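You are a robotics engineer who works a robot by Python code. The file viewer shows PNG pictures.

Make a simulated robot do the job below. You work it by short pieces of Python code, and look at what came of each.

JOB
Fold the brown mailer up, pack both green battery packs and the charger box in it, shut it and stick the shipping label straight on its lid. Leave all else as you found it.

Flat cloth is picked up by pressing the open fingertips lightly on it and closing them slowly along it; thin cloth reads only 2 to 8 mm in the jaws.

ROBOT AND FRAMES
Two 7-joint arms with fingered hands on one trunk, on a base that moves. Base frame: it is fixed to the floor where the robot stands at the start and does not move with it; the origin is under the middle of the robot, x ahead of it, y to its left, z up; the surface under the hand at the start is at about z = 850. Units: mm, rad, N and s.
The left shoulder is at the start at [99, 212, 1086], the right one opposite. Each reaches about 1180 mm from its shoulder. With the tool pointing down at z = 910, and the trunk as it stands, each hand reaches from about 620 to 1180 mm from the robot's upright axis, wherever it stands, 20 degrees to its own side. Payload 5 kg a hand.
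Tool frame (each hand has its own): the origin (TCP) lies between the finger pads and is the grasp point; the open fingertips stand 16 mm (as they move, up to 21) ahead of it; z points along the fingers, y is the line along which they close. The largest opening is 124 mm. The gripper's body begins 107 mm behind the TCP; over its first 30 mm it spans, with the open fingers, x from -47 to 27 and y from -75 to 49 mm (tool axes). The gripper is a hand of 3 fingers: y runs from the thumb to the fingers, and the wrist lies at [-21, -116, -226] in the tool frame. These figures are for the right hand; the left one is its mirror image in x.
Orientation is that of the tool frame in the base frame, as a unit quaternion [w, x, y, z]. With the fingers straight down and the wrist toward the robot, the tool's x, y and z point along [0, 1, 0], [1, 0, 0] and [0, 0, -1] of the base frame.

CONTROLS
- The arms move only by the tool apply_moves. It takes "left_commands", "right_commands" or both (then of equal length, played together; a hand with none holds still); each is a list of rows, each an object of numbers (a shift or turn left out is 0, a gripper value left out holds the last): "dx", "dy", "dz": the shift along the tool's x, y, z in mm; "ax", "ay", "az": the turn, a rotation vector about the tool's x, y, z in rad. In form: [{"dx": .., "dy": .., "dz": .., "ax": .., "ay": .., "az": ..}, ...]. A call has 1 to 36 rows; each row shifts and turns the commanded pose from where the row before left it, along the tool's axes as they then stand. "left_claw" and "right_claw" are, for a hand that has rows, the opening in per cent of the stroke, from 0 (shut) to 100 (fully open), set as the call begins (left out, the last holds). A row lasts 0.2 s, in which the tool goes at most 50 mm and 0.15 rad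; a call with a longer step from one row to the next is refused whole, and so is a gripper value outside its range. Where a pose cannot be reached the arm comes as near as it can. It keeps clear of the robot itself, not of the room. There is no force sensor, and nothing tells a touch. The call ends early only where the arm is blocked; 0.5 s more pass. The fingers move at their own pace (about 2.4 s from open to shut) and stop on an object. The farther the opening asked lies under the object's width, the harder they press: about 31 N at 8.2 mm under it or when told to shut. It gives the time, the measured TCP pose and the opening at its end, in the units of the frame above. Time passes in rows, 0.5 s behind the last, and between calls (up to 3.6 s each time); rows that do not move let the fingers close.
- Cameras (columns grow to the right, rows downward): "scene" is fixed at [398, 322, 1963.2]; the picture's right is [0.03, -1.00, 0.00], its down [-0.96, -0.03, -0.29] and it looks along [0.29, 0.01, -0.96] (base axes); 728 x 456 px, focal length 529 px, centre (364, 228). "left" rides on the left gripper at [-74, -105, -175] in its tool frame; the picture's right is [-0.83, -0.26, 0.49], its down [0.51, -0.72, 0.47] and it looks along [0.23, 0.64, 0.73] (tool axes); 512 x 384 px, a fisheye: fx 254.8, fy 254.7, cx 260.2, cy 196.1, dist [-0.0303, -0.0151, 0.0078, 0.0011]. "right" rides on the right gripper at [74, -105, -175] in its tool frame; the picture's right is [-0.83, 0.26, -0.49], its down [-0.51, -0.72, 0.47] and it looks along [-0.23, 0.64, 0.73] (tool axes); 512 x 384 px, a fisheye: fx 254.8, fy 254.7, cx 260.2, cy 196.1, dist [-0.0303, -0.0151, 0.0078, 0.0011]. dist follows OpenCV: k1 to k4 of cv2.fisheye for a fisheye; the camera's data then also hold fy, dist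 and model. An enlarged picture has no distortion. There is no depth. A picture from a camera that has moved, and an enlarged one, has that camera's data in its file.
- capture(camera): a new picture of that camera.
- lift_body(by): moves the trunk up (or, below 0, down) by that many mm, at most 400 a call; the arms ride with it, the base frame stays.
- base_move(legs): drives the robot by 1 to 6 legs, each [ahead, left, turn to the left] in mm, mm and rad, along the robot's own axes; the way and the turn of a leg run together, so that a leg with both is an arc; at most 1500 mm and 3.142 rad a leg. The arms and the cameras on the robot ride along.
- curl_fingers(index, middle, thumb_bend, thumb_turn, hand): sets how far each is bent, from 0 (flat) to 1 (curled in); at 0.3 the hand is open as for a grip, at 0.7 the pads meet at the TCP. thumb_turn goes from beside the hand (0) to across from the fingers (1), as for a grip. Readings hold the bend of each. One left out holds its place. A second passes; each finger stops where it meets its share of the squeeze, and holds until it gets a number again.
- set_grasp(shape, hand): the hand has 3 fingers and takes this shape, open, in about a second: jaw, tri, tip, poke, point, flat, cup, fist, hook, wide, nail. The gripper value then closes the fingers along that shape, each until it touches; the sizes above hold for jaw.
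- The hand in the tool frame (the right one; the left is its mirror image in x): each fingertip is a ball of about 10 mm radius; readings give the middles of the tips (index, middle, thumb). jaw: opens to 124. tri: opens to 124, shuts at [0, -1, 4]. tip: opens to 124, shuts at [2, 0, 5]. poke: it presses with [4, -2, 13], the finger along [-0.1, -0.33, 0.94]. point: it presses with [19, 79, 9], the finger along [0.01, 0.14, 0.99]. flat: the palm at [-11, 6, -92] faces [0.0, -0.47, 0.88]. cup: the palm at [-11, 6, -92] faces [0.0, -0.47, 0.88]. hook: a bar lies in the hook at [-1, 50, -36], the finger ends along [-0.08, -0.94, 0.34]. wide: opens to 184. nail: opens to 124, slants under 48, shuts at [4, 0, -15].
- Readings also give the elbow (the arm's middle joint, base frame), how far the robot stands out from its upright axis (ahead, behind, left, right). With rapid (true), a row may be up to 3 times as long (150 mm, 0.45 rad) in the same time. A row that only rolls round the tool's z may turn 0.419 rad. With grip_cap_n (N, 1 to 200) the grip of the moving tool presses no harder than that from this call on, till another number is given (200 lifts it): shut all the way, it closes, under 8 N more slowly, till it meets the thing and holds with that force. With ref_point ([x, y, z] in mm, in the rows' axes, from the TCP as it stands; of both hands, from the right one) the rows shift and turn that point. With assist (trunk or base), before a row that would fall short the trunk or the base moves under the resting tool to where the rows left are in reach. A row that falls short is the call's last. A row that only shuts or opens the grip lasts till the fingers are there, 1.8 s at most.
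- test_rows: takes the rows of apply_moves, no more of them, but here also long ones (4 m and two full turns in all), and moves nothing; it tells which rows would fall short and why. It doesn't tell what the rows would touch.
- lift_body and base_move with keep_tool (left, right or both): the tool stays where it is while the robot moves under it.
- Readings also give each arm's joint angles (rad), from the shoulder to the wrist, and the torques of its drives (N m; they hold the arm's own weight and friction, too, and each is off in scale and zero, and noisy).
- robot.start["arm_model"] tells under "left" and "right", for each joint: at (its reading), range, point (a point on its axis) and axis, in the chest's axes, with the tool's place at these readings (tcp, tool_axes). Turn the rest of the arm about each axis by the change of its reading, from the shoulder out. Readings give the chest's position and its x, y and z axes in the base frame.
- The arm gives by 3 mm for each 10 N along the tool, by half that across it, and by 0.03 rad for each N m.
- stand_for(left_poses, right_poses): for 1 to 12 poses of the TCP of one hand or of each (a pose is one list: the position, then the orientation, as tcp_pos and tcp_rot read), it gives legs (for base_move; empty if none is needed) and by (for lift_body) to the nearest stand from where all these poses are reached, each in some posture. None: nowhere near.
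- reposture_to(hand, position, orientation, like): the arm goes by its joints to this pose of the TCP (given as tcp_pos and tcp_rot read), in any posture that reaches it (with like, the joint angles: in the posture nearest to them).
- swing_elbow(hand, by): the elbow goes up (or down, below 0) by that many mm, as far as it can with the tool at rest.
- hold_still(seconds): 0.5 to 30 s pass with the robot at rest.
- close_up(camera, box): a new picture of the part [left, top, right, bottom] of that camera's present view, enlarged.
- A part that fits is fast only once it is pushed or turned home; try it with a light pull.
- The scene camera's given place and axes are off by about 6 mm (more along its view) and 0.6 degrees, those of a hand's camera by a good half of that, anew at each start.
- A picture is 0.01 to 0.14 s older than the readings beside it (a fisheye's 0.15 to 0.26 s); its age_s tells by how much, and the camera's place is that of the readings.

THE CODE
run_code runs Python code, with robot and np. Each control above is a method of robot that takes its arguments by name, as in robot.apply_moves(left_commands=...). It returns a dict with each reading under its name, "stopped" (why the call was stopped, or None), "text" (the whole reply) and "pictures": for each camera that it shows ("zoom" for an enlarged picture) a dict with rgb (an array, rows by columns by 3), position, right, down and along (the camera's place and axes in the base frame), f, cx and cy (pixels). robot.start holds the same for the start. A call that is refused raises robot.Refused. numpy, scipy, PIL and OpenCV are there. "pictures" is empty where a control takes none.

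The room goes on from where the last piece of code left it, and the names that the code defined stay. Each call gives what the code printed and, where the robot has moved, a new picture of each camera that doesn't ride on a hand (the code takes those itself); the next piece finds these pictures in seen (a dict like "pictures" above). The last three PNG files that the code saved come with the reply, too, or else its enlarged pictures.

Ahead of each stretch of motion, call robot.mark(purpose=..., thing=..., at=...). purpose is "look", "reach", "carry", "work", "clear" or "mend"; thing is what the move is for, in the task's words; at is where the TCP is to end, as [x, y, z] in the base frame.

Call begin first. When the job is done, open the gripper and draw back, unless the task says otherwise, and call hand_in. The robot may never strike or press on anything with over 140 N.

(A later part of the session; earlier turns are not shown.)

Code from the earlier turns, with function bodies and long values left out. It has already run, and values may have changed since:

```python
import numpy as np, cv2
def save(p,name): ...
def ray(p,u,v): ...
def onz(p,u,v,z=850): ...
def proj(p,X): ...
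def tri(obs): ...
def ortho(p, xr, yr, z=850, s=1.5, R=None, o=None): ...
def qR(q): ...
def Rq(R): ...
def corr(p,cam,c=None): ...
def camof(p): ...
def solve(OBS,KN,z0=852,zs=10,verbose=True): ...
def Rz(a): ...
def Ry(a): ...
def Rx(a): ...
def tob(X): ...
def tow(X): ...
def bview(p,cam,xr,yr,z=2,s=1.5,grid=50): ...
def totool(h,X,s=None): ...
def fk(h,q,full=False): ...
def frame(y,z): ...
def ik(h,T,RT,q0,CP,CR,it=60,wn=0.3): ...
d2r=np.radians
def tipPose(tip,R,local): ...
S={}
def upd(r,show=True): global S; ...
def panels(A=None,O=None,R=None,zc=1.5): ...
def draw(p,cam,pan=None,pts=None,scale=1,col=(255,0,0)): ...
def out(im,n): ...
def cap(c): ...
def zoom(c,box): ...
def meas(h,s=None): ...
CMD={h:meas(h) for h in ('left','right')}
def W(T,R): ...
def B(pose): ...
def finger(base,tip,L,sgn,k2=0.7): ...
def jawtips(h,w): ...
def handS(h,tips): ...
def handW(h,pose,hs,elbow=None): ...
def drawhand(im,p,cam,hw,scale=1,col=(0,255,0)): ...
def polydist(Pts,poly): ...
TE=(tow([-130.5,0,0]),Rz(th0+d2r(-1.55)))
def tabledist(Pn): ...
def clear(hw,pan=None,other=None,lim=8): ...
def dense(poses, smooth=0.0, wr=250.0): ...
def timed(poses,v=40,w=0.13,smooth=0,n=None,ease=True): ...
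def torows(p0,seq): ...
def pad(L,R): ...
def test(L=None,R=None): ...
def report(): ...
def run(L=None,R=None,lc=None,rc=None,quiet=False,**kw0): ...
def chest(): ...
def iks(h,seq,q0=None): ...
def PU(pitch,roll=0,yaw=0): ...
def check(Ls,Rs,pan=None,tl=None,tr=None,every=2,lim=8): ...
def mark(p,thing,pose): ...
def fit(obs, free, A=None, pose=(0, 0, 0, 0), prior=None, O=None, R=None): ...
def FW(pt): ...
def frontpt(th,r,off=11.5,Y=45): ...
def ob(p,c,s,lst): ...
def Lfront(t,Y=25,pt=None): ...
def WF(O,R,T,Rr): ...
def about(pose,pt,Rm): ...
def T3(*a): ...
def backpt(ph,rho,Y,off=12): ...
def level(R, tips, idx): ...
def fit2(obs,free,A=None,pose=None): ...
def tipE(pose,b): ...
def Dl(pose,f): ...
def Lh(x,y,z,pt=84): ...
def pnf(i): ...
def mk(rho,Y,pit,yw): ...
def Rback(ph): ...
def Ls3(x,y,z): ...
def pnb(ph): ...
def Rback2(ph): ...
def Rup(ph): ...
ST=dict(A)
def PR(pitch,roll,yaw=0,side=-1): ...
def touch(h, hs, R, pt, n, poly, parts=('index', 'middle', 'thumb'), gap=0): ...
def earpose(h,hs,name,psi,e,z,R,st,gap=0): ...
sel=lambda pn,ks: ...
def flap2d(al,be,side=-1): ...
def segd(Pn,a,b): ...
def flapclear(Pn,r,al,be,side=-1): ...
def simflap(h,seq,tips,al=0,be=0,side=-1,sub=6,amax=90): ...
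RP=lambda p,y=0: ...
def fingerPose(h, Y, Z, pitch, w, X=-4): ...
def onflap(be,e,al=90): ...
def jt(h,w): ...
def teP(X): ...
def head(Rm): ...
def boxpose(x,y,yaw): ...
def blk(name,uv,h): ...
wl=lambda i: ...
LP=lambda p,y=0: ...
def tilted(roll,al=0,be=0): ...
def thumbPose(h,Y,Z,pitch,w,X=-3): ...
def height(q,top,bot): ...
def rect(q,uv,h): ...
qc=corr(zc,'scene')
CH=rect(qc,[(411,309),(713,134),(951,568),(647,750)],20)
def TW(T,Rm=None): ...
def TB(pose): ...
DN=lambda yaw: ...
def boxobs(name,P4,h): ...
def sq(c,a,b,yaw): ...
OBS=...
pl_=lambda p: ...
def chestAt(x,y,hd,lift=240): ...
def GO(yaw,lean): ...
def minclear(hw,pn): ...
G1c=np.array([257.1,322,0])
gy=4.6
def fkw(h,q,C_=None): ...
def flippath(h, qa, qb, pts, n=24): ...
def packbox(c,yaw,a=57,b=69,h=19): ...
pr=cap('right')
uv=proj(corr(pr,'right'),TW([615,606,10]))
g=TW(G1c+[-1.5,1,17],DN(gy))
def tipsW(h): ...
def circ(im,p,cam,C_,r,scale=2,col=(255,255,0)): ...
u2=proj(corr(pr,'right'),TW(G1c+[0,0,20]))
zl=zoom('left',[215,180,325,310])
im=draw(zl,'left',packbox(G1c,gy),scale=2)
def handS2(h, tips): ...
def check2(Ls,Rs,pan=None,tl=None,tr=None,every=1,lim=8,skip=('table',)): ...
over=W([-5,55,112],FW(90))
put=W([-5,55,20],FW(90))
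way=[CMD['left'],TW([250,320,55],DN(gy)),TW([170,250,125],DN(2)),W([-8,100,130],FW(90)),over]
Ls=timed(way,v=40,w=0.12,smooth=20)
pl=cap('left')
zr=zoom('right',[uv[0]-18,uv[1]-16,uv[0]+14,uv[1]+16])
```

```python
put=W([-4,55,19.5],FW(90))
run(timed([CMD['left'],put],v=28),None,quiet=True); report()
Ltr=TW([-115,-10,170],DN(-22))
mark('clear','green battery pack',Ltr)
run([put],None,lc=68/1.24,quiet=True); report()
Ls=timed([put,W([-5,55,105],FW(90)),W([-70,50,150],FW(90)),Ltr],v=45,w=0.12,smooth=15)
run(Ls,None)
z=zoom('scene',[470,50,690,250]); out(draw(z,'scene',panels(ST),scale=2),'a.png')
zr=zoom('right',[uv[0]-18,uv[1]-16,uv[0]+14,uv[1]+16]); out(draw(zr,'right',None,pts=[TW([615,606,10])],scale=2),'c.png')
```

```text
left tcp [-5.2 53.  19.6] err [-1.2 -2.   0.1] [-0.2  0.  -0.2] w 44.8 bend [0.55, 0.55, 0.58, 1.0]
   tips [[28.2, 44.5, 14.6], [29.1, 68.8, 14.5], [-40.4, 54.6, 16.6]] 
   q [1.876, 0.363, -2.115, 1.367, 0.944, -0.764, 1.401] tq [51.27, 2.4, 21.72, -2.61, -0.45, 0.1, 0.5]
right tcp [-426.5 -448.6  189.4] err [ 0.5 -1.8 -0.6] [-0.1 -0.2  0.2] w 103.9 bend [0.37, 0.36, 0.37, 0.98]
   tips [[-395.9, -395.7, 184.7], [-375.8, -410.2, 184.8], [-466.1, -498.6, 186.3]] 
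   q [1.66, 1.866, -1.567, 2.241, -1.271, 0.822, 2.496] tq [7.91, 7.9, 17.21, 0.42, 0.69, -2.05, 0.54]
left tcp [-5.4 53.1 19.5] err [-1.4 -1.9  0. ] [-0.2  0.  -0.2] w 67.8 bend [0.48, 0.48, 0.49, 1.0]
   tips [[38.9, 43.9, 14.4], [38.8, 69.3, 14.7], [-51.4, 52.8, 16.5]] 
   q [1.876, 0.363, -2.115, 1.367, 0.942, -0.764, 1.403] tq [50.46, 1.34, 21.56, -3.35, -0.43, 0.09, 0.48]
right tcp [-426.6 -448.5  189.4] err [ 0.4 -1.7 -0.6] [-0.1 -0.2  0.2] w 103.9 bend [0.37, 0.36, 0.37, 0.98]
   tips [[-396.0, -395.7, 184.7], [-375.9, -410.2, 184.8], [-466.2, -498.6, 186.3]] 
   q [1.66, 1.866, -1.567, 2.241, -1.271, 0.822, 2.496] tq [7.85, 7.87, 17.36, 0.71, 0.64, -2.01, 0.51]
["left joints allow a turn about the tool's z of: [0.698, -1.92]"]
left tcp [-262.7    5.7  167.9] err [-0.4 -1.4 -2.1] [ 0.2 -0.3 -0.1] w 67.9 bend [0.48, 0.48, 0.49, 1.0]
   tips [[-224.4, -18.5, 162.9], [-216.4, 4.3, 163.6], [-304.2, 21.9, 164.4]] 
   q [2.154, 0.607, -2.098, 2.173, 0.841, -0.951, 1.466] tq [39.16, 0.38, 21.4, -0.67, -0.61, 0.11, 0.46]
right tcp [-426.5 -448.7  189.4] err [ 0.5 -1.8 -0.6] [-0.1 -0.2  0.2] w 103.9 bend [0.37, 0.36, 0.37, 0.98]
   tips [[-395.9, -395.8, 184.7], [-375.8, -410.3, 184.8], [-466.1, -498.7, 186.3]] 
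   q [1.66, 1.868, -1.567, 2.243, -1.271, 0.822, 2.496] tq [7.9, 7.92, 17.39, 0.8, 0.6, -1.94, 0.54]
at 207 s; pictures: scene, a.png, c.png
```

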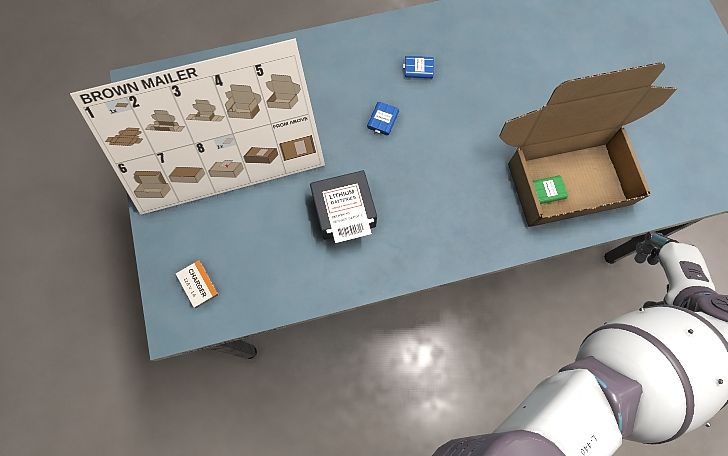

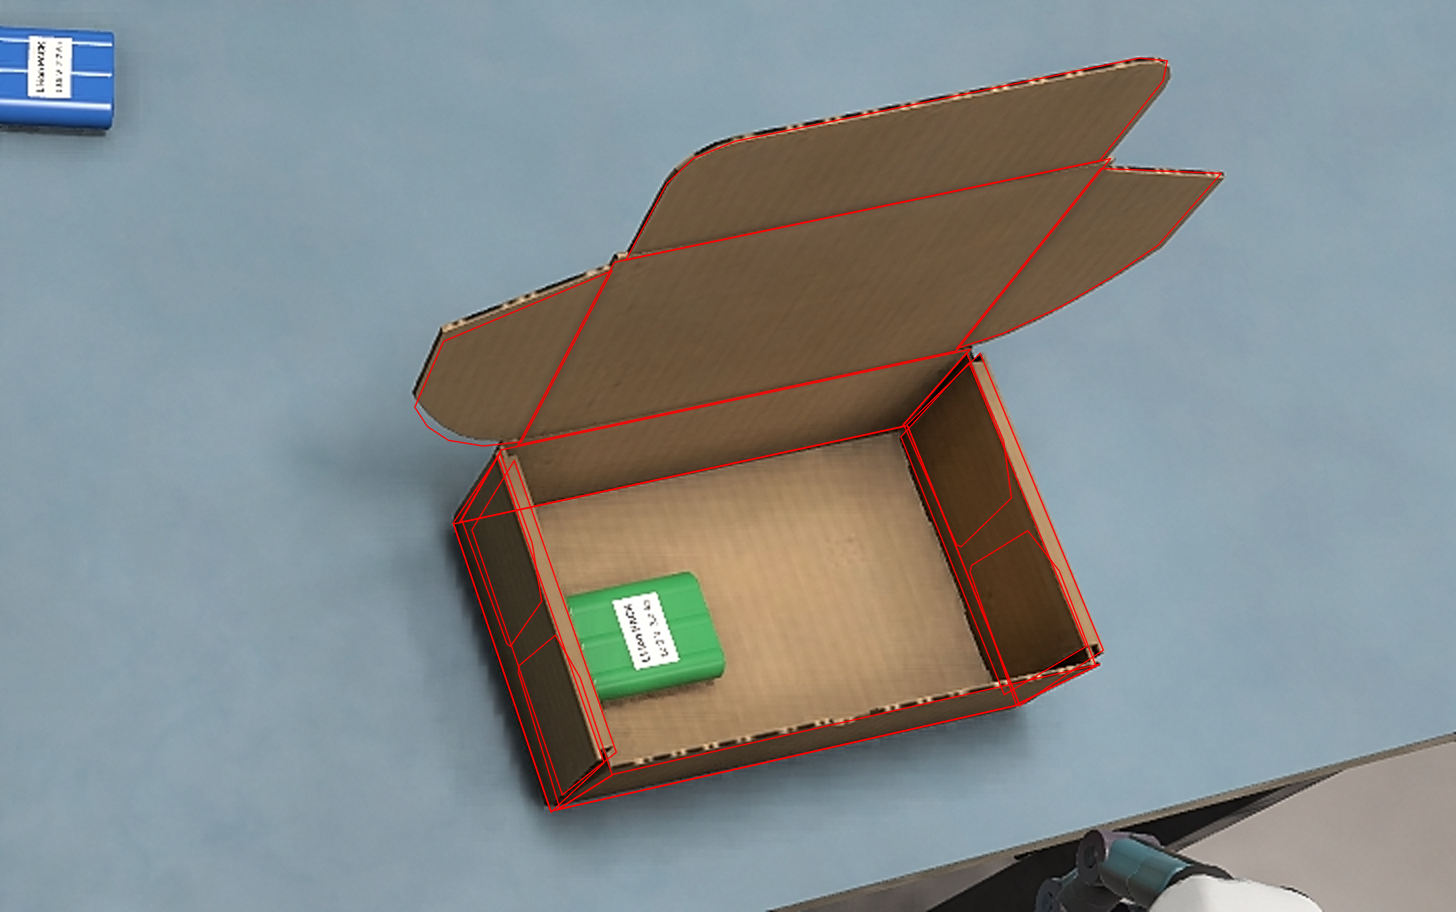

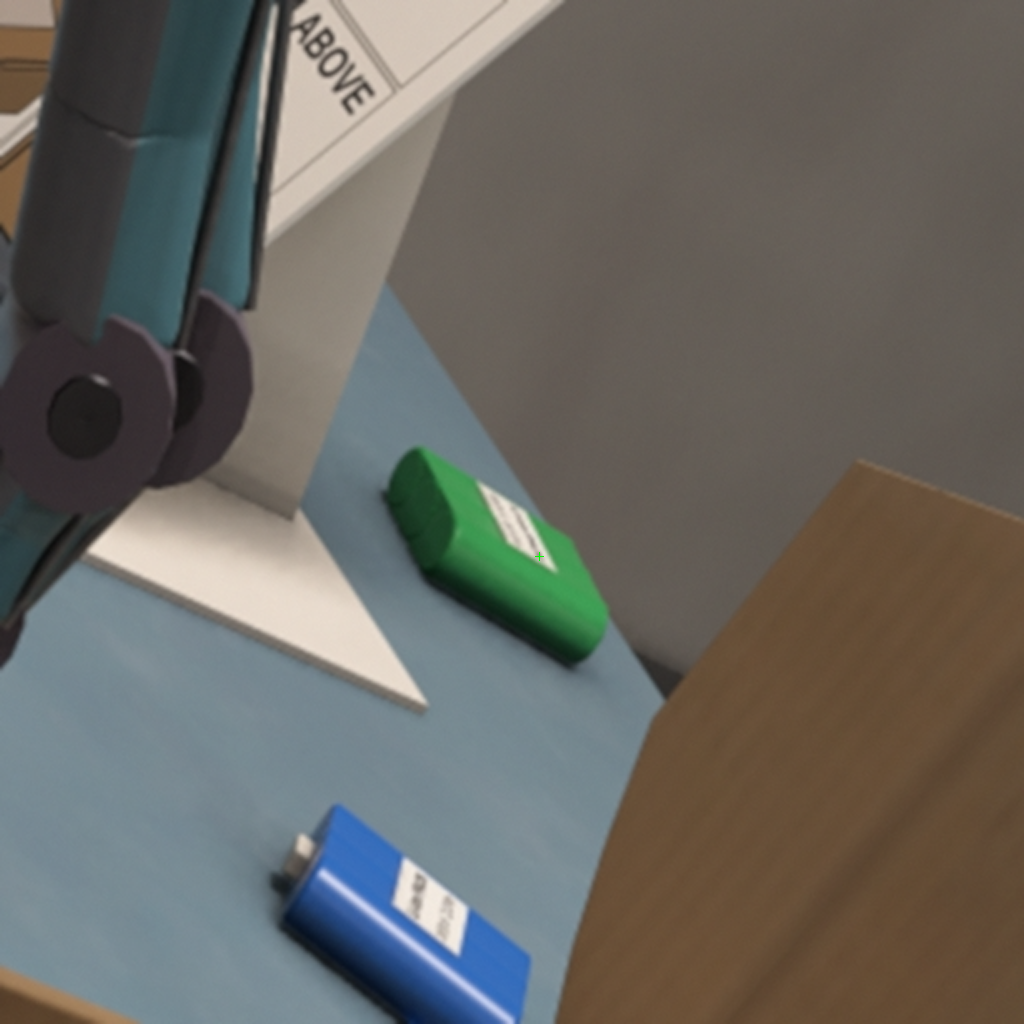

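```python
qr=corr(zr,'right')
for nm,(u,v,h) in dict(near0=(428,572,2),near1=(578,665,2),far0=(388,492,2),lab0=(480,482,19),lab1=(556,570,19),foot=(428,708,2),rib=(300,512,3),ribtop=(455,97,120)).items(): print(nm,teP(onz(qr,u/2,v/2,850+h)).round(0))
def baseTE():
    x,y,h=S['robot x, y, heading']; return np.r_[teP([x,y,850])[:2],np.degrees(h)-head(TE[1])]
def legTo(cur,tg):
    th=d2r(tg[2]-cur[2]); d=Rz(-d2r(cur[2])-th/2)[:2,:2]@(np.array(tg[:2])-cur[:2]); return [float(v) for v in (*(d/np.sinc(th/2/np.pi)),th)]
def legPose(cur,leg,s):
    th=leg[2]*s; d=Rz(d2r(cur[2])+th/2)[:2,:2]@np.array(leg[:2])*s*np.sinc(th/2/np.pi); return np.r_[cur[:2]+d,cur[2]+np.degrees(th)]
def ride(pose,b0,b1):
    T_,R_=TB(pose); Rm=Rz(d2r(b1[2]-b0[2])); return TW(np.r_[b1[:2],0]+Rm@(T_-np.r_[b0[:2],0]),Rm@R_)
def simwalk(stops,pn,lim=90):
    b0=baseTE(); cur=b0
    for tg in stops:
        leg=legTo(cur,tg); print('leg',np.round(leg,3))
        for s in np.linspace(0.125,1,8):
            b=legPose(cur,leg,s); o=''
            for h in ('left','right'):
                p=ride(meas(h),b0,b); el=ride((np.array(S[h+'_elbow']),np.eye(3)),b0,b)[0]
                hw=handW(h,p,handS2(h,S[h+'_fingertips']),el); d={k:(polydist(hw[0],P_)-hw[1]).min() for k,P_ in pn.items()}; k=min(d,key=d.get)
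                o+=f' {h[0]} {teP(p[0]).round(0)} {k}:{d[k]:.0f}'
            print('  ',b.round(0),o)
        cur=np.array(tg,float)
pnAll={**sel(panels(ST),['front','lid','flap','wL','wR','oL','oR']),**OBS}
print(baseTE()); simwalk([(-560,400,55),(-360,380,55)],pnAll)
```

```text
near0 [553. 577.   2.]
near1 [615. 563.   2.]
far0 [560. 621.   2.]
lab0 [580. 610.  19.]
lab1 [594. 573.  19.]
foot [498. 484.   2.]
rib [492. 571.   3.]
ribtop [419. 520. 120.]
[-714.8   -24.02    1.47]
leg [349.55 311.54   0.93]
   [-675.   18.    8.]  l [-81. 101. 168.] front:123 r [-201. -367.  189.] front:292
   [-640.   65.   15.]  l [-59. 216. 168.] front:149 r [-124. -262.  189.] front:185
   [-610.  116.   22.]  l [-52. 333. 168.] label:177 r [ -60. -149.  189.] front:129
   [-587.  170.   28.]  l [-58. 451. 168.] label:154 r [-10. -30. 189.] front:107
   [-570.  226.   35.]  l [-77. 567. 168.] label:175 r [ 26.  95. 189.] front:109
   [-560.  283.   42.]  l [-110.  679.  168.] label:255 r [ 47. 223. 189.] oL:115
   [-557.  342.   48.]  l [-156.  787.  168.] label:363 r [ 54. 352. 189.] label:121
   [-560.  400.   55.]  l [-214.  889.  168.] label:481 r [ 45. 482. 189.] label:122
leg [  98.33 -175.3     0.  ]
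   [-535.  398.   55.]  l [-189.  887.  168.] label:465 r [ 70. 479. 189.] label:113
   [-510.  395.   55.]  l [-164.  884.  168.] label:449 r [ 95. 477. 189.] label:106
   [-485.  392.   55.]  l [-139.  882.  168.] board:430 r [120. 474. 189.] label:102
   [-460.  390.   55.]  l [-114.  879.  168.] board:408 r [145. 472. 189.] dispT:99
   [-435.  388.   55.]  l [-89. 877. 168.] board:385 r [170. 469. 189.] dispT:99
   [-410.  385.   55.]  l [-64. 874. 168.] board:363 r [195. 467. 189.] dispT:99
   [-385.  382.   55.]  l [-39. 872. 168.] board:341 r [220. 464. 189.] dispT:99
   [-360.  380.   55.]  l [-14. 869. 168.] board:319 r [245. 462. 189.] dispT:99
at 207 s; pictures: none, as the robot has not moved
```

```python
def walk(tg):
    b0=baseTE(); leg=legTo(b0,tg); err={h:(meas(h)[1].T@(CMD[h][0]-meas(h)[0]),meas(h)[1].T@CMD[h][1]) for h in CMD}
    r=upd(robot.base_move(legs=[leg])); print(np.round(leg,3),r.get('stopped'),baseTE().round(1))
    for h in CMD:
        T_,R_=meas(h); CMD[h]=(T_+R_@err[h][0],R_@err[h][1])
    return r
robot.mark(purpose='reach',thing='green battery pack',at=[float(v) for v in TW([245,462,189])])
r=walk((-560,400,55))
pr=cap('right'); out(draw(pr,'right',OBS,pts=[TW([587,592,10])],scale=2),'c.png')
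```

```text
[349.55 311.54   0.93] None [-561.3  409.1   55. ]
at 211 s; pictures: scene, c.png
```

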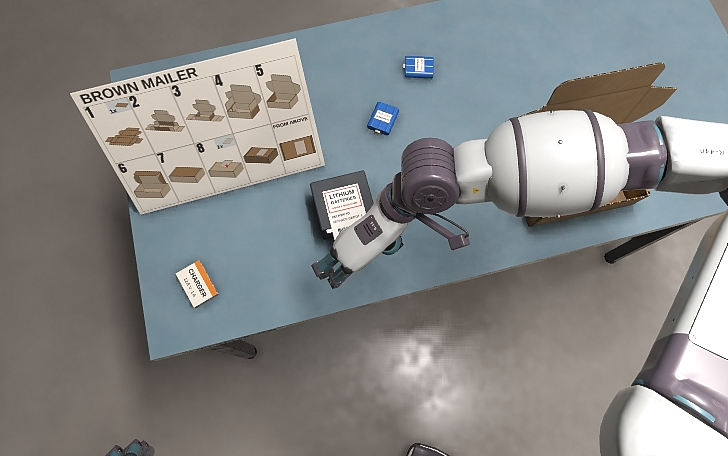

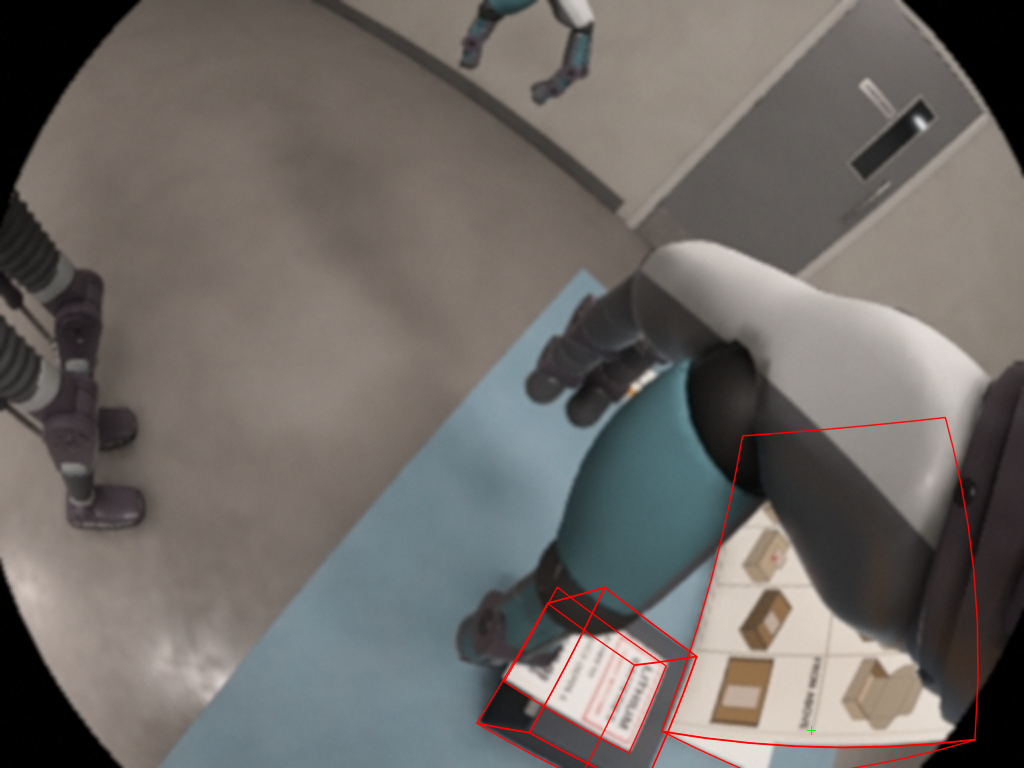

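```python
G2c=np.array([587,592,0.]); g2y=78
OBS['rib']=np.array([TW(p) for p in ((492,571,0),(425,571,170),(330,571,0))]); OBS.pop('foot',None)
OBS['plate']=np.array([TW(p) for p in ((329,495,3),(500,495,3),(490,920,3),(313,920,3))])
pnAll={**sel(panels(ST),['front','lid','flap','wL','wR','oL','oR']),**OBS}
b0=baseTE()
def seqcheck(h,seq,C_,q0,tips,pn,verbose=False):
    q=np.array(q0); worst=(1e9,); mg=9; me=0
    for i,p in enumerate(seq):
        q,e,m,el=ik(h,*p,q,*C_,it=14,wn=0.15); hw=handW(h,p,handS2(h,tips),el)
        for k,P_ in pn.items():
            d=polydist(hw[0],P_)-hw[1]-1.5; j=d.argmin()
            if d[j]<worst[0]: worst=(round(d[j]),k,hw[2][j],i)
        mg=min(mg,m); me=max(me,e)
    return round(me),round(mg,2),worst,q.round(2),teP(el).round(0)
for st_ in ((-440,380,55),(-400,380,55),(-400,380,60),(-360,380,55),(-400,320,55),(-360,320,55),(-400,440,55)):
    p0=ride(CMD['right'],b0,np.array(st_,float))
    seq=timed([p0,TW([400,380,175],DN(92)),TW([560,420,130],DN(84)),TW(G2c+[0,-20,75],DN(g2y)),TW(G2c+[0,0,16],DN(g2y))],v=45,smooth=30)
    print(st_,seqcheck('right',seq,chestAt(*st_),S['right_joint angles'],jt('right',80),sel(pnAll,['lid','flap','wL','board','rib'])))
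```

```text
(-440, 380, 55) (0, np.float64(0.32), (15, 'board', 'camera', 13), array([ 1.29,  1.04, -1.1 ,  0.76, -1.2 ,  0.91,  2.16]), array([215., 253., 347.]))
(-400, 380, 55) (0, np.float64(0.32), (15, 'board', 'camera', 12), array([ 1.22,  1.14, -1.1 ,  0.99, -1.24,  0.83,  2.3 ]), array([251., 205., 355.]))
(-400, 380, 60) (0, np.float64(0.3), (15, 'board', 'camera', 13), array([ 1.06,  1.26, -0.98,  1.04, -1.19,  0.79,  2.3 ]), array([257., 203., 366.]))
(-360, 380, 55) (0, np.float64(0.31), (15, 'board', 'camera', 11), array([ 1.15,  1.21, -1.08,  1.17, -1.3 ,  0.76,  2.43]), array([285., 170., 363.]))
(-400, 320, 55) (0, np.float64(0.32), (15, 'board', 'camera', 12), array([ 1.3 ,  1.04, -1.15,  0.9 , -1.28,  0.83,  2.34]), array([255., 196., 347.]))
(-360, 320, 55) (0, np.float64(0.32), (15, 'board', 'camera', 11), array([ 1.25,  1.11, -1.15,  1.1 , -1.35,  0.77,  2.49]), array([293., 159., 353.]))
(-400, 440, 55) (0, np.float64(0.31), (15, 'board', 'camera', 13), array([ 1.11,  1.23, -1.03,  1.05, -1.17,  0.82,  2.24]), array([242., 220., 364.]))
at 211 s; pictures: none, as the robot has not moved
```

```python
robot.mark(purpose='reach',thing='green battery pack',at=[float(v) for v in TW([185,470,189])])
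r=walk((-415,395,55))
CHc=np.array([126.1,823.5,0.]); chy=17.7
print(CH.round(1)); CH=rect(qc,[(411,309),(713,134),(951,568),(647,750)],14)
hov2=TW(G2c+[16,-42,62],GO(83,-6))
wayR=[CMD['right'],TW([380,390,165],GO(96,0)),TW([580,420,110],GO(87,-5)),hov2]
Rs=timed(wayR,v=42,w=0.12,smooth=40)
hovC=TW(CH.mean(0)*[1,1,0]+[0,0,60],DN(chy))
Ls=timed([CMD['left'],TW([70,840,110],DN(22)),hovC],v=35,w=0.1,smooth=30)
print(len(Rs),len(Ls)); print(TE[1].T@hov2[1])
g2=TW(G2c+[0,0,16],GO(81,-6))
check2(Ls,Rs+timed([hov2,TW(G2c+[3,-6,50],GO(81,-6)),g2],v=20),sel(pnAll,['lid','flap','wL','board','rib','dispT','label','b1T','b2T']),tl=jt('left',104),tr=jt('right',85),lim=45)
test(Ls,Rs+[g2])
```

```text
[  72.34 -127.93    0.  ] None [-412.9  390.9   55.2]
[[157.5 860.5  20. ]
 [174.1 809.   20. ]
 [ 94.7 784.1  20. ]
 [ 78.1 835.3  20. ]]
centre [127.7 823.7  14. ] a 54.3 -72.1 b 83.7 -162.5
15 8
[[-0.99  0.12  0.1 ]
 [ 0.12  0.99 -0.01]
 [-0.1   0.   -0.99]]
0 L 0/0.37  | R 0/0.30 
1 L 0/0.43  | R 0/0.39 
2 L 0/0.49  | R 0/0.47 
3 L 0/0.56  | R 0/0.56 
4 L 0/0.63  | R 0/0.66 
5 L 0/0.71  | R 0/0.74 middle-board:36
6 L 0/0.73  | R 0/0.79 index-board:27 index_tip-board:44 middle-board:22
7 L 0/0.71  | R 0/0.85 index-board:28 middle-board:34 palm-board:44
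8 L 0/0.71  | R 0/0.92 
9 L 0/0.70  | R 0/0.99 
10 L 0/0.70  | R 0/1.01 
11 L 0/0.70  | R 0/0.95 
12 L 0/0.70  | R 0/0.89 
13 L 0/0.69  | R 0/0.85 
14 L 0/0.69  | R 0/0.84 camera-board:43
15 L 0/0.69  | R 0/0.81 camera-board:36
16 L 0/0.69  | R 0/0.77 camera-board:22
17 L 0/0.69  | R 0/0.72 camera-board:12 wrist-board:34
18 L 0/0.69  | R 0/0.74 camera-board:17 forearm-board:41 wrist-board:31
19 L 0/0.69  | R 0/0.75 camera-board:22 forearm-board:36 wrist-board:30
20 L 0/0.69  | R 0/0.76 camera-board:24 forearm-board:34 wrist-board:31
every row is in reach
left fingertips at the last pose, as now bent (base frame): [[641.0, 681.0, 903.0], [628.0, 700.0, 904.0], [562.0, 638.0, 905.0]]
right fingertips at the last pose, as now bent (base frame): [[1088.0, 632.0, 862.0], [1112.0, 636.0, 865.0], [1113.0, 510.0, 864.0]]
at 213 s; pictures: scene
```

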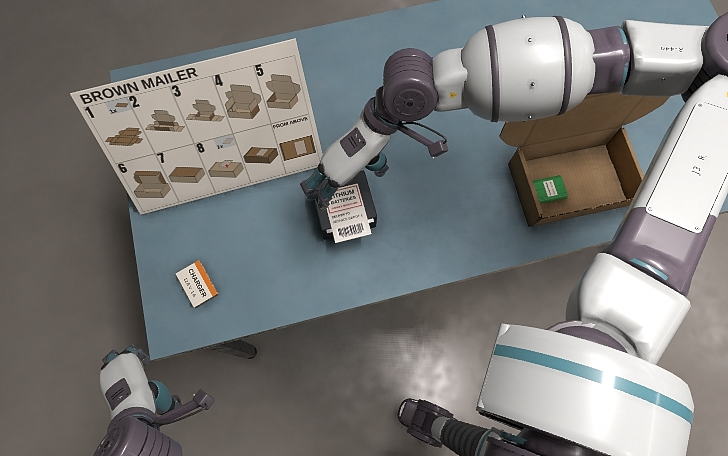

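```python
hov2=TW(G2c+[12,-45,62],GO(84,6))
wayR=[CMD['right'],TW([380,365,165],GO(96,0)),TW([585,400,110],GO(88,5)),hov2]
Rs=timed(wayR,v=42,w=0.12,smooth=40)
g2=TW(G2c+[0,0,16],GO(81,6))
check2(Ls,Rs+timed([hov2,TW(G2c+[3,-6,50],GO(81,6)),g2],v=20),sel(pnAll,['lid','flap','wL','board','rib','dispT','label','b1T','b2T']),tl=jt('left',104),tr=jt('right',85),lim=55)
test(Ls,Rs+[g2])
```

```text
0 L 0/0.37  | R 0/0.30 
1 L 0/0.43  | R 0/0.39 
2 L 0/0.49  | R 0/0.47 
3 L 0/0.56  | R 0/0.56 
4 L 0/0.63  | R 0/0.66 
5 L 0/0.71  | R 0/0.71 
6 L 0/0.73  | R 0/0.78 index-board:48 middle-board:46
7 L 0/0.71  | R 0/0.86 index-board:50
8 L 0/0.71  | R 0/0.96 
9 L 0/0.70  | R 0/0.92 
10 L 0/0.70  | R 0/0.86 
11 L 0/0.70  | R 0/0.87 
12 L 0/0.70  | R 0/0.84 
13 L 0/0.69  | R 0/0.79 
14 L 0/0.69  | R 0/0.76 
15 L 0/0.69  | R 0/0.77 
16 L 0/0.69  | R 0/0.79 camera-board:46
17 L 0/0.69  | R 0/0.80 camera-board:37 forearm-board:47
18 L 0/0.69  | R 0/0.78 camera-board:42 forearm-board:40
19 L 0/0.69  | R 0/0.76 camera-board:46 forearm-board:35
20 L 0/0.69  | R 0/0.75 camera-board:49 forearm-board:33
every row is in reach
left fingertips at the last pose, as now bent (base frame): [[641.0, 681.0, 903.0], [628.0, 700.0, 904.0], [562.0, 638.0, 905.0]]
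right fingertips at the last pose, as now bent (base frame): [[1087.0, 632.0, 864.0], [1112.0, 636.0, 861.0], [1112.0, 510.0, 863.0]]
at 213 s; pictures: scene
```

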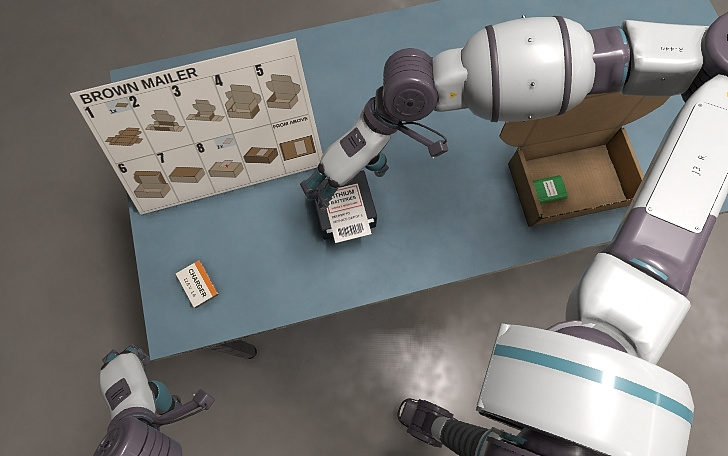

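```python
mark('reach','green battery pack',Rs[-1])
run(Ls,Rs,lc=104/1.24,rc=85/1.24)
print(teP(S['right_elbow']).round(0),clear(handW('right',meas('right'),handS2('right',S['right_fingertips']),S['right_elbow']),sel(pnAll,['lid','flap','wL','board','rib']),lim=90))
pl=cap('left'); pr=cap('right')
CHc=CH.mean(0)*[1,1,0]
out(draw(pl,'left',boxobs('c',sq(CHc,83.7,54.3,chy),14),scale=2),'b.png')
out(draw(pr,'right',{**packbox(G2c,g2y,56),**sel(OBS,['board','rib','plate'])},scale=2),'c.png')
```

```text
["left joints allow a turn about the tool's z of: [0.524, -2.269]", "right joints allow a turn about the tool's z of: [0.524, -0.349]"]
left tcp [-39.2 843.5  59.7] err [-0.7 -2.6 -0.3] [ 0.2 -0.1  0.1] w 103.1 bend [0.36, 0.37, 0.37, 0.98]
   tips [[21.7, 856.5, 55.2], [13.0, 877.7, 54.6], [-98.8, 822.9, 56.4]] 
   q [1.908, 0.215, -2.032, 1.714, 0.84, -0.785, 1.265] tq [45.06, 1.77, 23.8, -0.59, -0.45, 0.37, 0.54]
right tcp [440.7 581.5  64.3] err [1.7 1.4 2.3] [-0.  -0.1  0.5] w 84.2 bend [0.42, 0.42, 0.44, 0.99]
   tips [[435.8, 634.1, 59.9], [459.8, 632.8, 56.8], [436.5, 528.9, 61.6]] 
   q [1.63, 1.166, -1.709, 0.785, -0.702, 1.002, 1.96] tq [26.04, 11.22, 13.82, -4.99, 1.1, -0.88, 0.51]
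[258. 236. 420.] index-table:54 index_tip-table:50 middle-table:51 middle_tip-table:47 thumb-table:57 thumb_tip-table:52 camera-board:65 forearm-board:83
at 217 s; pictures: scene, b.png, c.png
```

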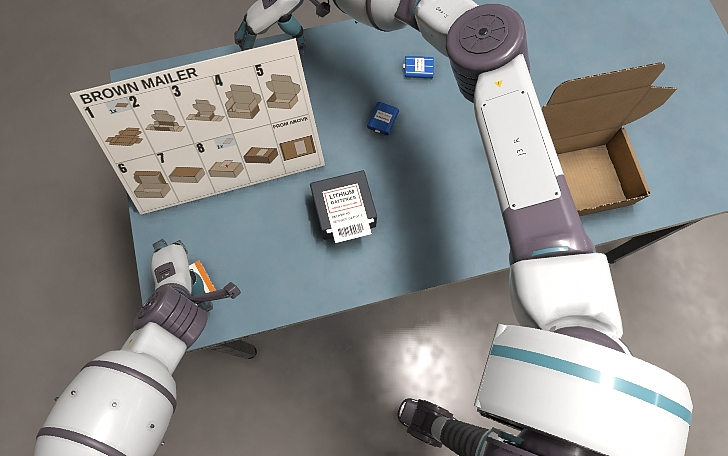

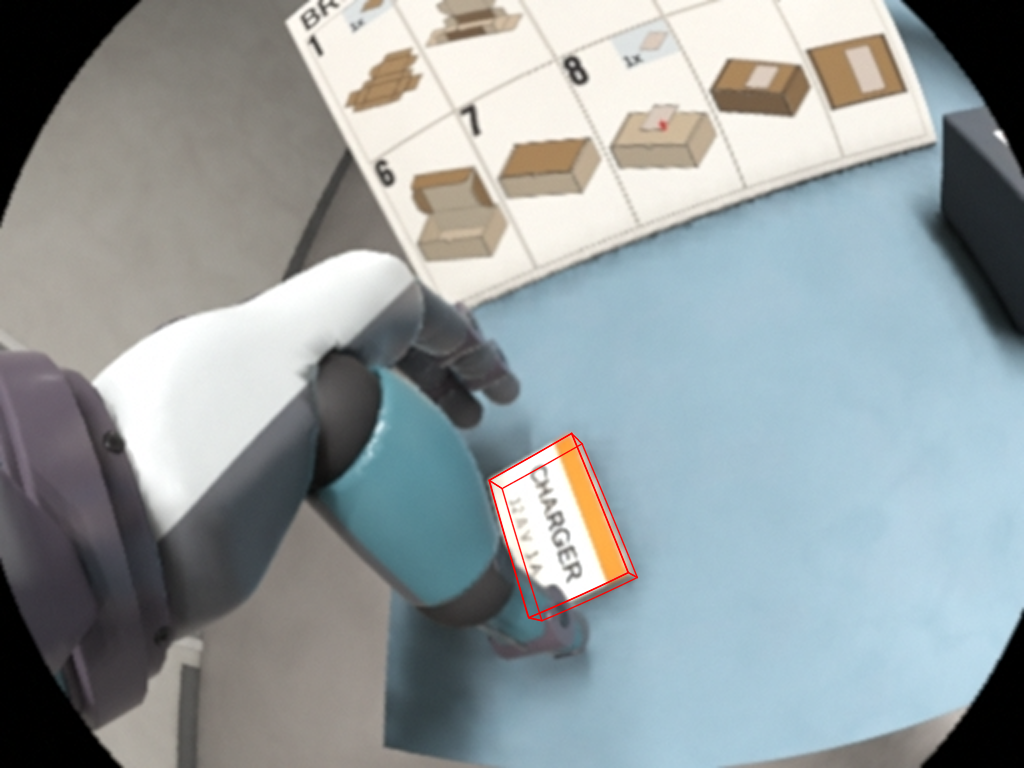

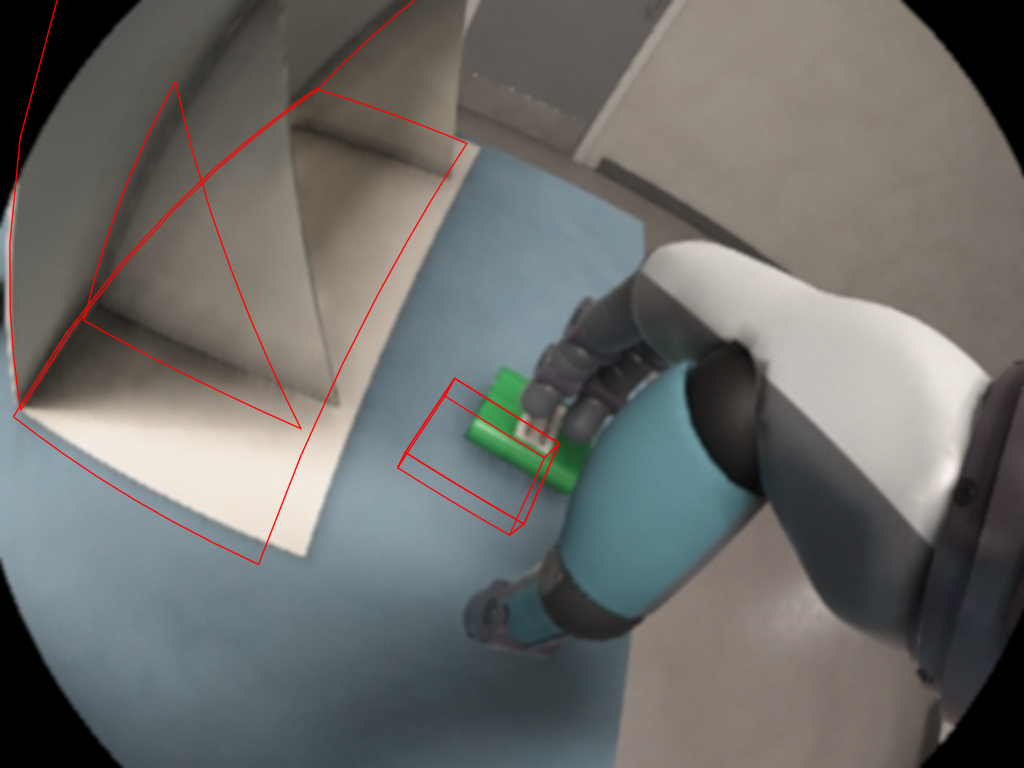

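```python
zr=zoom('right',[222,172,312,258]); out(draw(zr,'right',None,scale=2),'c.png')
zl=zoom('left',[395,5,465,65]); out(draw(zl,'left',None,scale=2),'b.png')
zl2=zoom('left',[235,205,330,315]); out(draw(zl2,'left',boxobs('c',sq(CHc,83.7,54.3,chy),14),scale=2),'a.png')
```

```text
at 217 s; pictures: c.png, b.png, a.png
```

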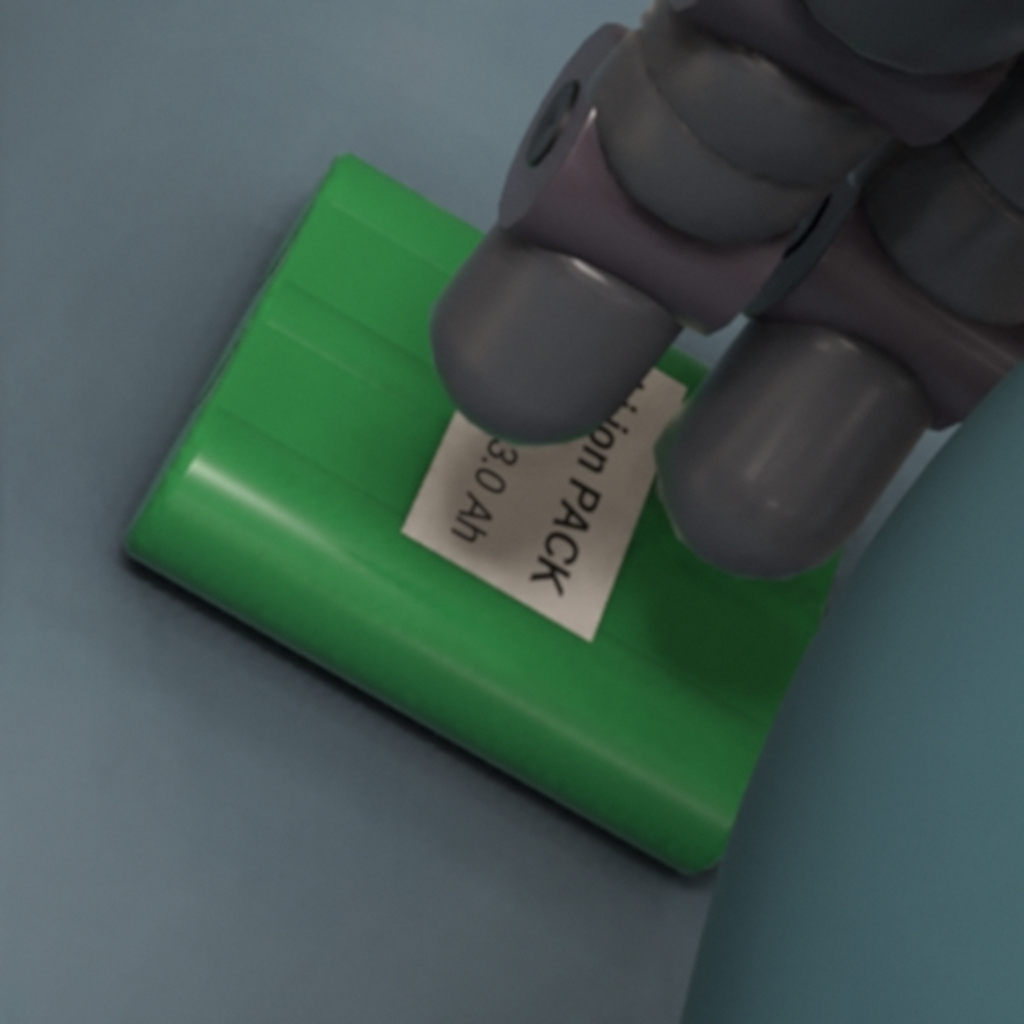

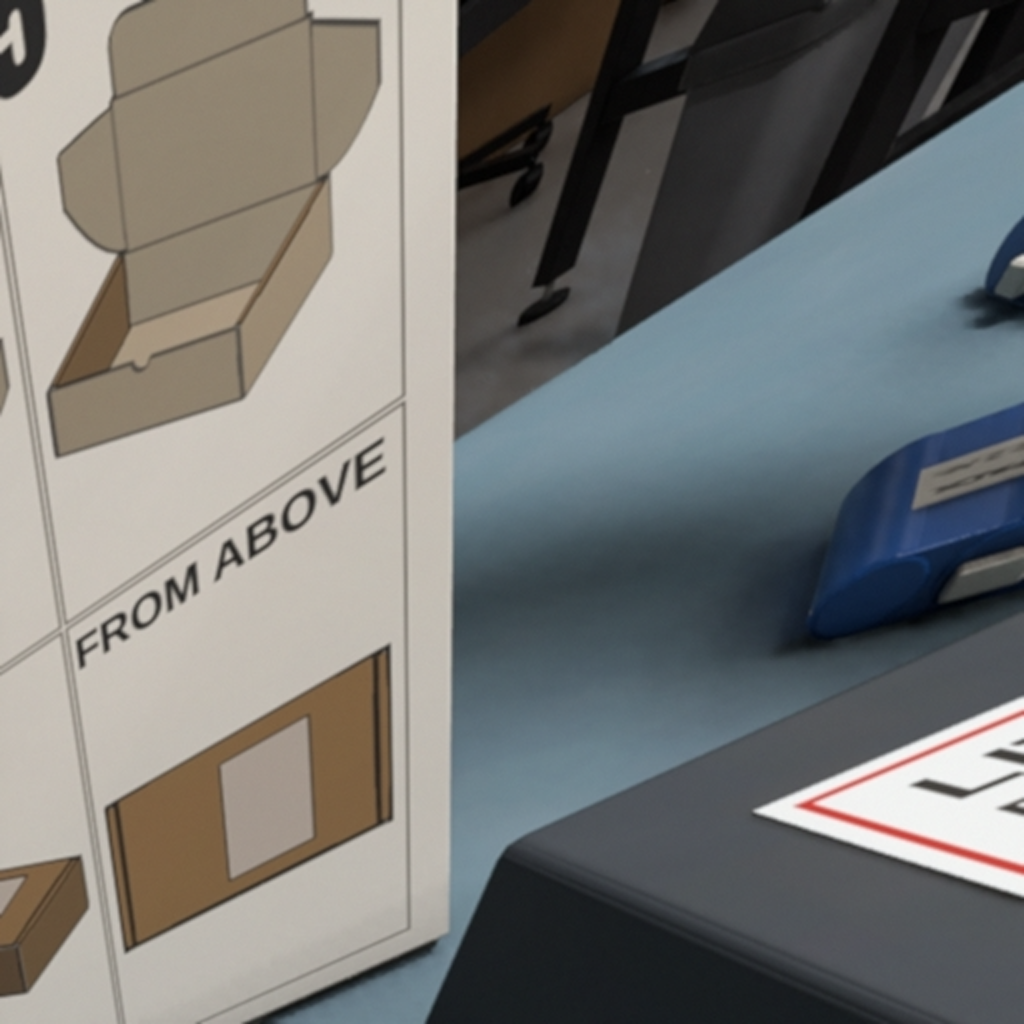

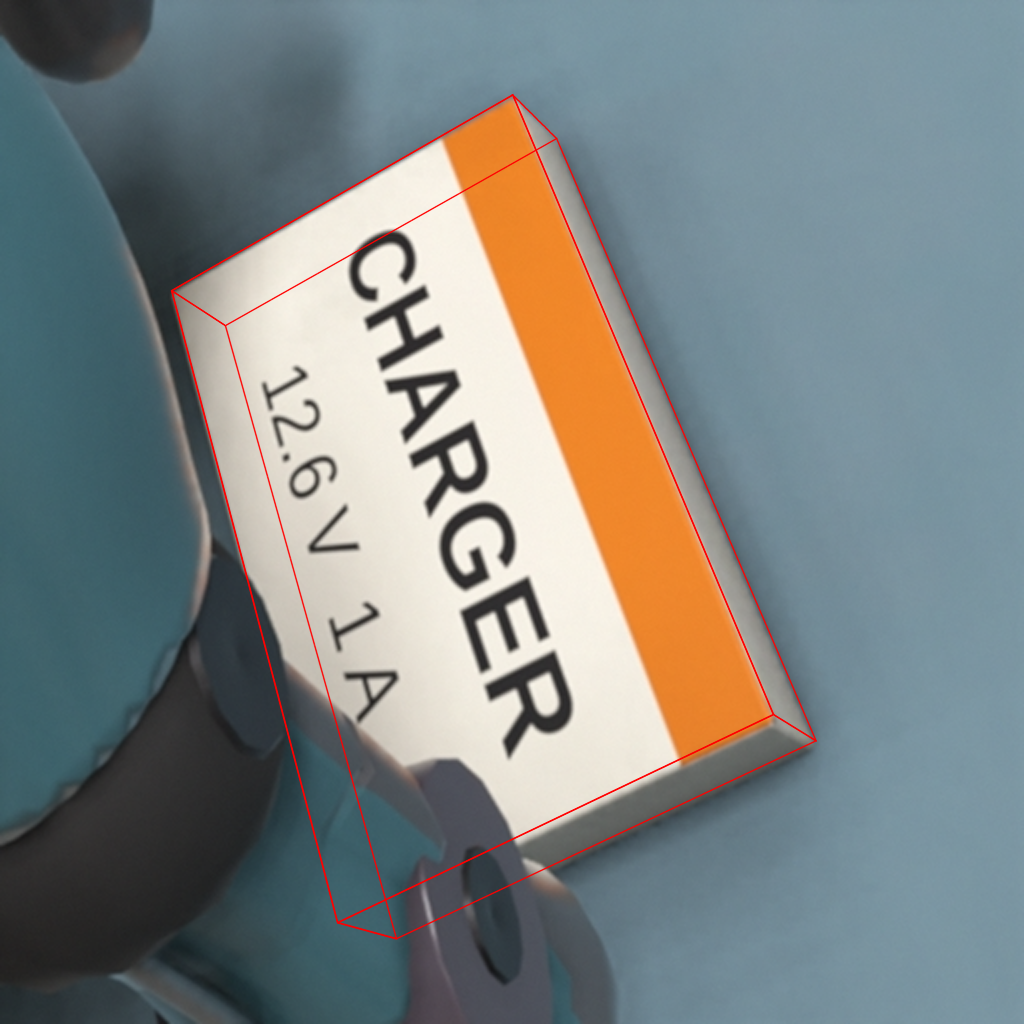

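```python
H_=cv2.getPerspectiveTransform(np.float32([(107,808),(389,646),(391,822),(127,950)]),np.float32([(78.5,122.5),(78.5,-122.5),(-78.5,-122.5),(-78.5,122.5)]))
LBL=cv2.perspectiveTransform(np.float32([[(221,767),(309,715),(315,837),(231,881)]]),H_)[0]; print('label on lid',LBL.round(1),LBL.mean(0))
qr=corr(zr,'right'); a,b,c=[teP(onz(qr,u/2,v/2,869)) for u,v in ((402,532),(592,641),(687,388))]
G2c=(a+c)/2*[1,1,0]; e0,e1=[teP(onz(qr,u/2,v/2,856)) for u,v in ((128,556),(690,878))]
print(G2c.round(1),np.linalg.norm(b-a),np.linalg.norm(c-b),np.degrees(np.arctan2(*(c-b)[1::-1])),np.degrees(np.arctan2(*(e1-e0)[1::-1])),e0,e1)
g2y=(np.degrees(np.arctan2(*(c-b)[1::-1]))+90+np.degrees(np.arctan2(*(e1-e0)[1::-1])))/2
out(draw(zr,'right',packbox(G2c,g2y,56),scale=2),'c.png')
R2_=GO(g2y,3); offx=R2_@np.array([3.,0,0])
g2=TW(G2c+offx*[1,1,0]+[-1.5,-1,14.5],R2_); pre2=TW(G2c+offx*[1,1,0]+[0,-4,46],R2_)
Rs=timed([CMD['right'],pre2,g2],v=20,smooth=8)
RC_=DN(chy); gC=TW(CHc+RC_@np.array([-3.,0,0])+[0.5,2,15.5],RC_)
Ls=timed([CMD['left'],gC],v=14)
check2(Ls,Rs,sel(pnAll,['board','rib']),tl=jt('left',104),tr=jt('right',85),lim=70); test(Ls,Rs)
```

```text
label on lid [[ 56.3  16.1]
 [ 58.6 -59.6]
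 [-56.9 -59.8]
 [-59.3  16. ]] [ -0.33 -21.83]
[614.5 621.7   0. ] 22.025085356811257 35.64358792129974 80.19829515648061 -9.930467601426999 [577.28 600.     6.  ] [642.12 588.65   6.  ]
0 L 0/0.66  | R 0/0.75 camera-board:59
1 L 0/0.68  | R 0/0.74 camera-board:50 forearm-board:60
2 L 0/0.69  | R 0/0.72 camera-board:45 forearm-board:45
3 L 0/0.69  | R 0/0.70 camera-board:46 forearm-board:30
4 L 0/0.69  | R 0/0.67 camera-board:51 forearm-board:16
5 L 0/0.69  | R 0/0.64 camera-board:58 forearm-board:10
6 L 0/0.69  | R 0/0.63 camera-board:61 forearm-board:7
every row is in reach
left fingertips at the last pose, as now bent (base frame): [[657.0, 691.0, 859.0], [644.0, 709.0, 859.0], [549.0, 628.0, 861.0]]
right fingertips at the last pose, as now bent (base frame): [[1103.0, 658.0, 862.0], [1128.0, 660.0, 860.0], [1124.0, 554.0, 863.0]]
at 217 s; pictures: scene, c.png
```

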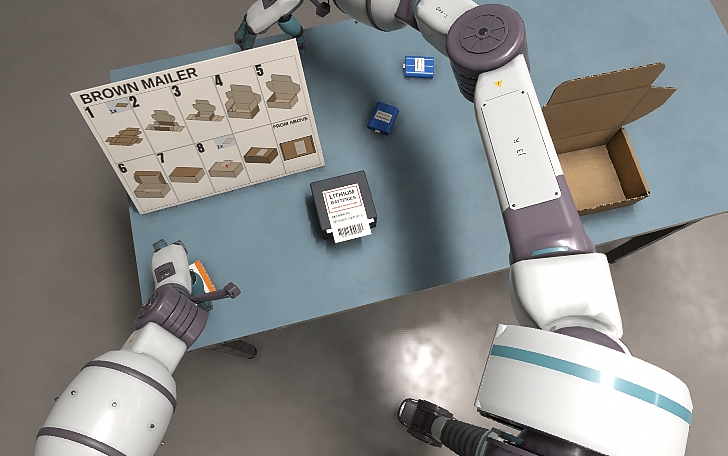

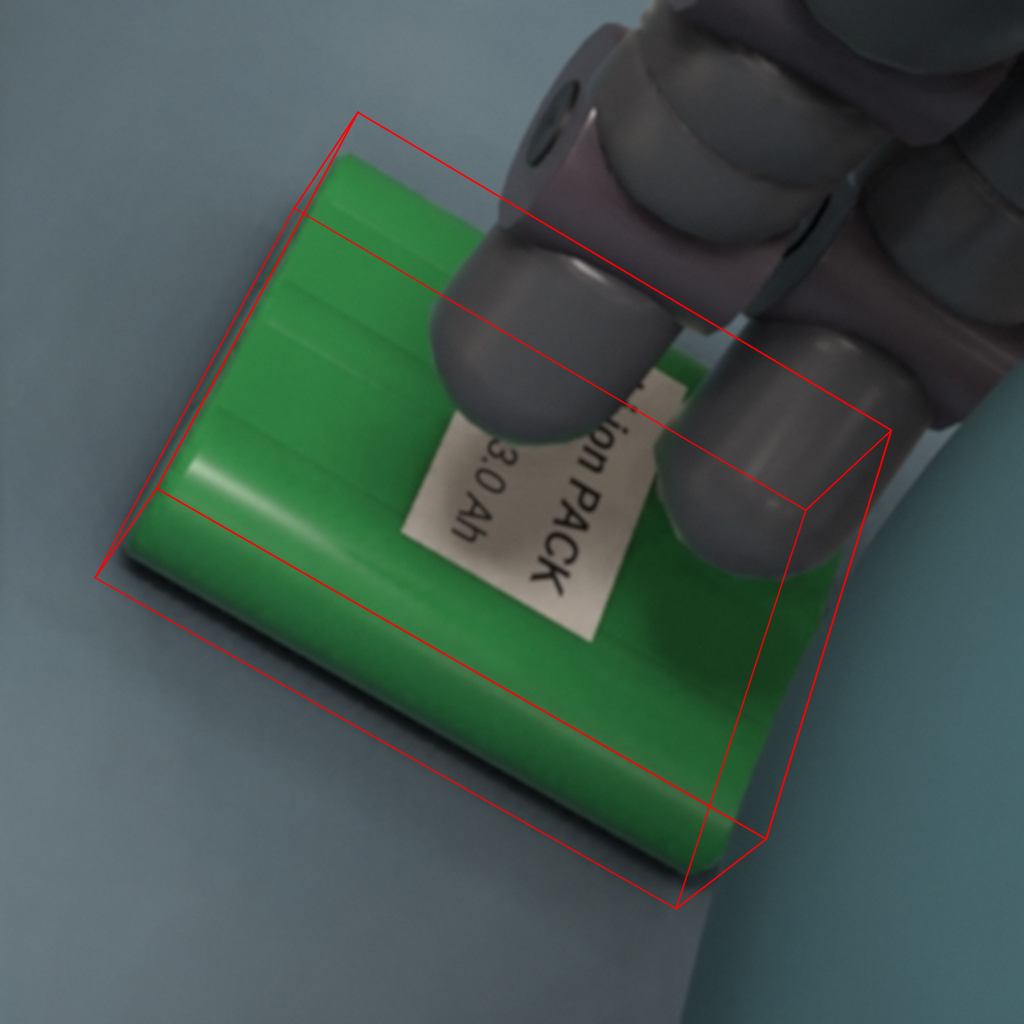

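```python
qn=np.array(S['right_joint angles'])
pnb=sel(pnAll,['board'])
def GP(yaw,lean,pitch): return Rz(d2r(yaw))@Rx(d2r(lean))@FW(pitch)
for yaw,lean,pit in ((80,3,90),(80,0,90),(80,0,85),(84,0,85),(84,-5,85),(84,5,85),(88,0,84)):
    p=TW(G2c+[0,0,15],GP(yaw,lean,pit)); q=qn.copy()
    for pp in timed([CMD['right'],p],v=10): q,e,m,el=ik('right',*pp,q,*chest(),it=12,wn=0)
    hw=handW('right',p,handS2('right',jt('right',85)),el)
    print(yaw,lean,pit,round(e),q.round(2),teP(el).round(0),clear(hw,pnb,lim=90).split('thumb_tip-table')[-1])
z=zoom('scene',[240,0,520,110]); im=draw(z,'scene',pnb,scale=2)
hw=handW('right',meas('right'),handS2('right',S['right_fingertips']),S['right_elbow'])
for P_,r_,n_ in zip(*hw):
    if n_ in('forearm','wrist'): circ(im,z,'scene',P_,r_)
out(im,'a.png')
```

```text
80 3 90 0 [ 1.57  1.   -1.71  0.63 -0.69  0.89  1.98] [257. 309. 388.] :2 camera-board:65 forearm-board:8 wrist-board:87
80 0 90 0 [ 1.59  1.04 -1.73  0.72 -0.73  0.81  2.01] [258. 293. 395.] :2 camera-board:59 forearm-board:6 wrist-board:75
80 0 85 0 [ 1.54  1.07 -1.67  0.75 -0.64  0.77  1.92] [256. 275. 389.] :-2 camera-board:61 forearm-board:18 wrist-board:75
84 0 85 0 [ 1.53  1.04 -1.65  0.68 -0.62  0.85  1.83] [255. 288. 383.] :-2 camera-board:67 forearm-board:18 wrist-board:85
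84 -5 85 0 [ 1.54  1.09 -1.67  0.81 -0.68  0.72  1.85] [256. 264. 393.] :-2 camera-board:58 forearm-board:17 wrist-board:66
84 5 85 0 [ 1.51  0.96 -1.63  0.5  -0.57  0.99  1.81] [252. 323. 370.] :-2 camera-board:78 forearm-board:18
88 0 84 0 [ 1.51  1.01 -1.62  0.6  -0.58  0.93  1.73] [254. 302. 376.] :-3 camera-board:76 forearm-board:20
at 217 s; pictures: a.png
```

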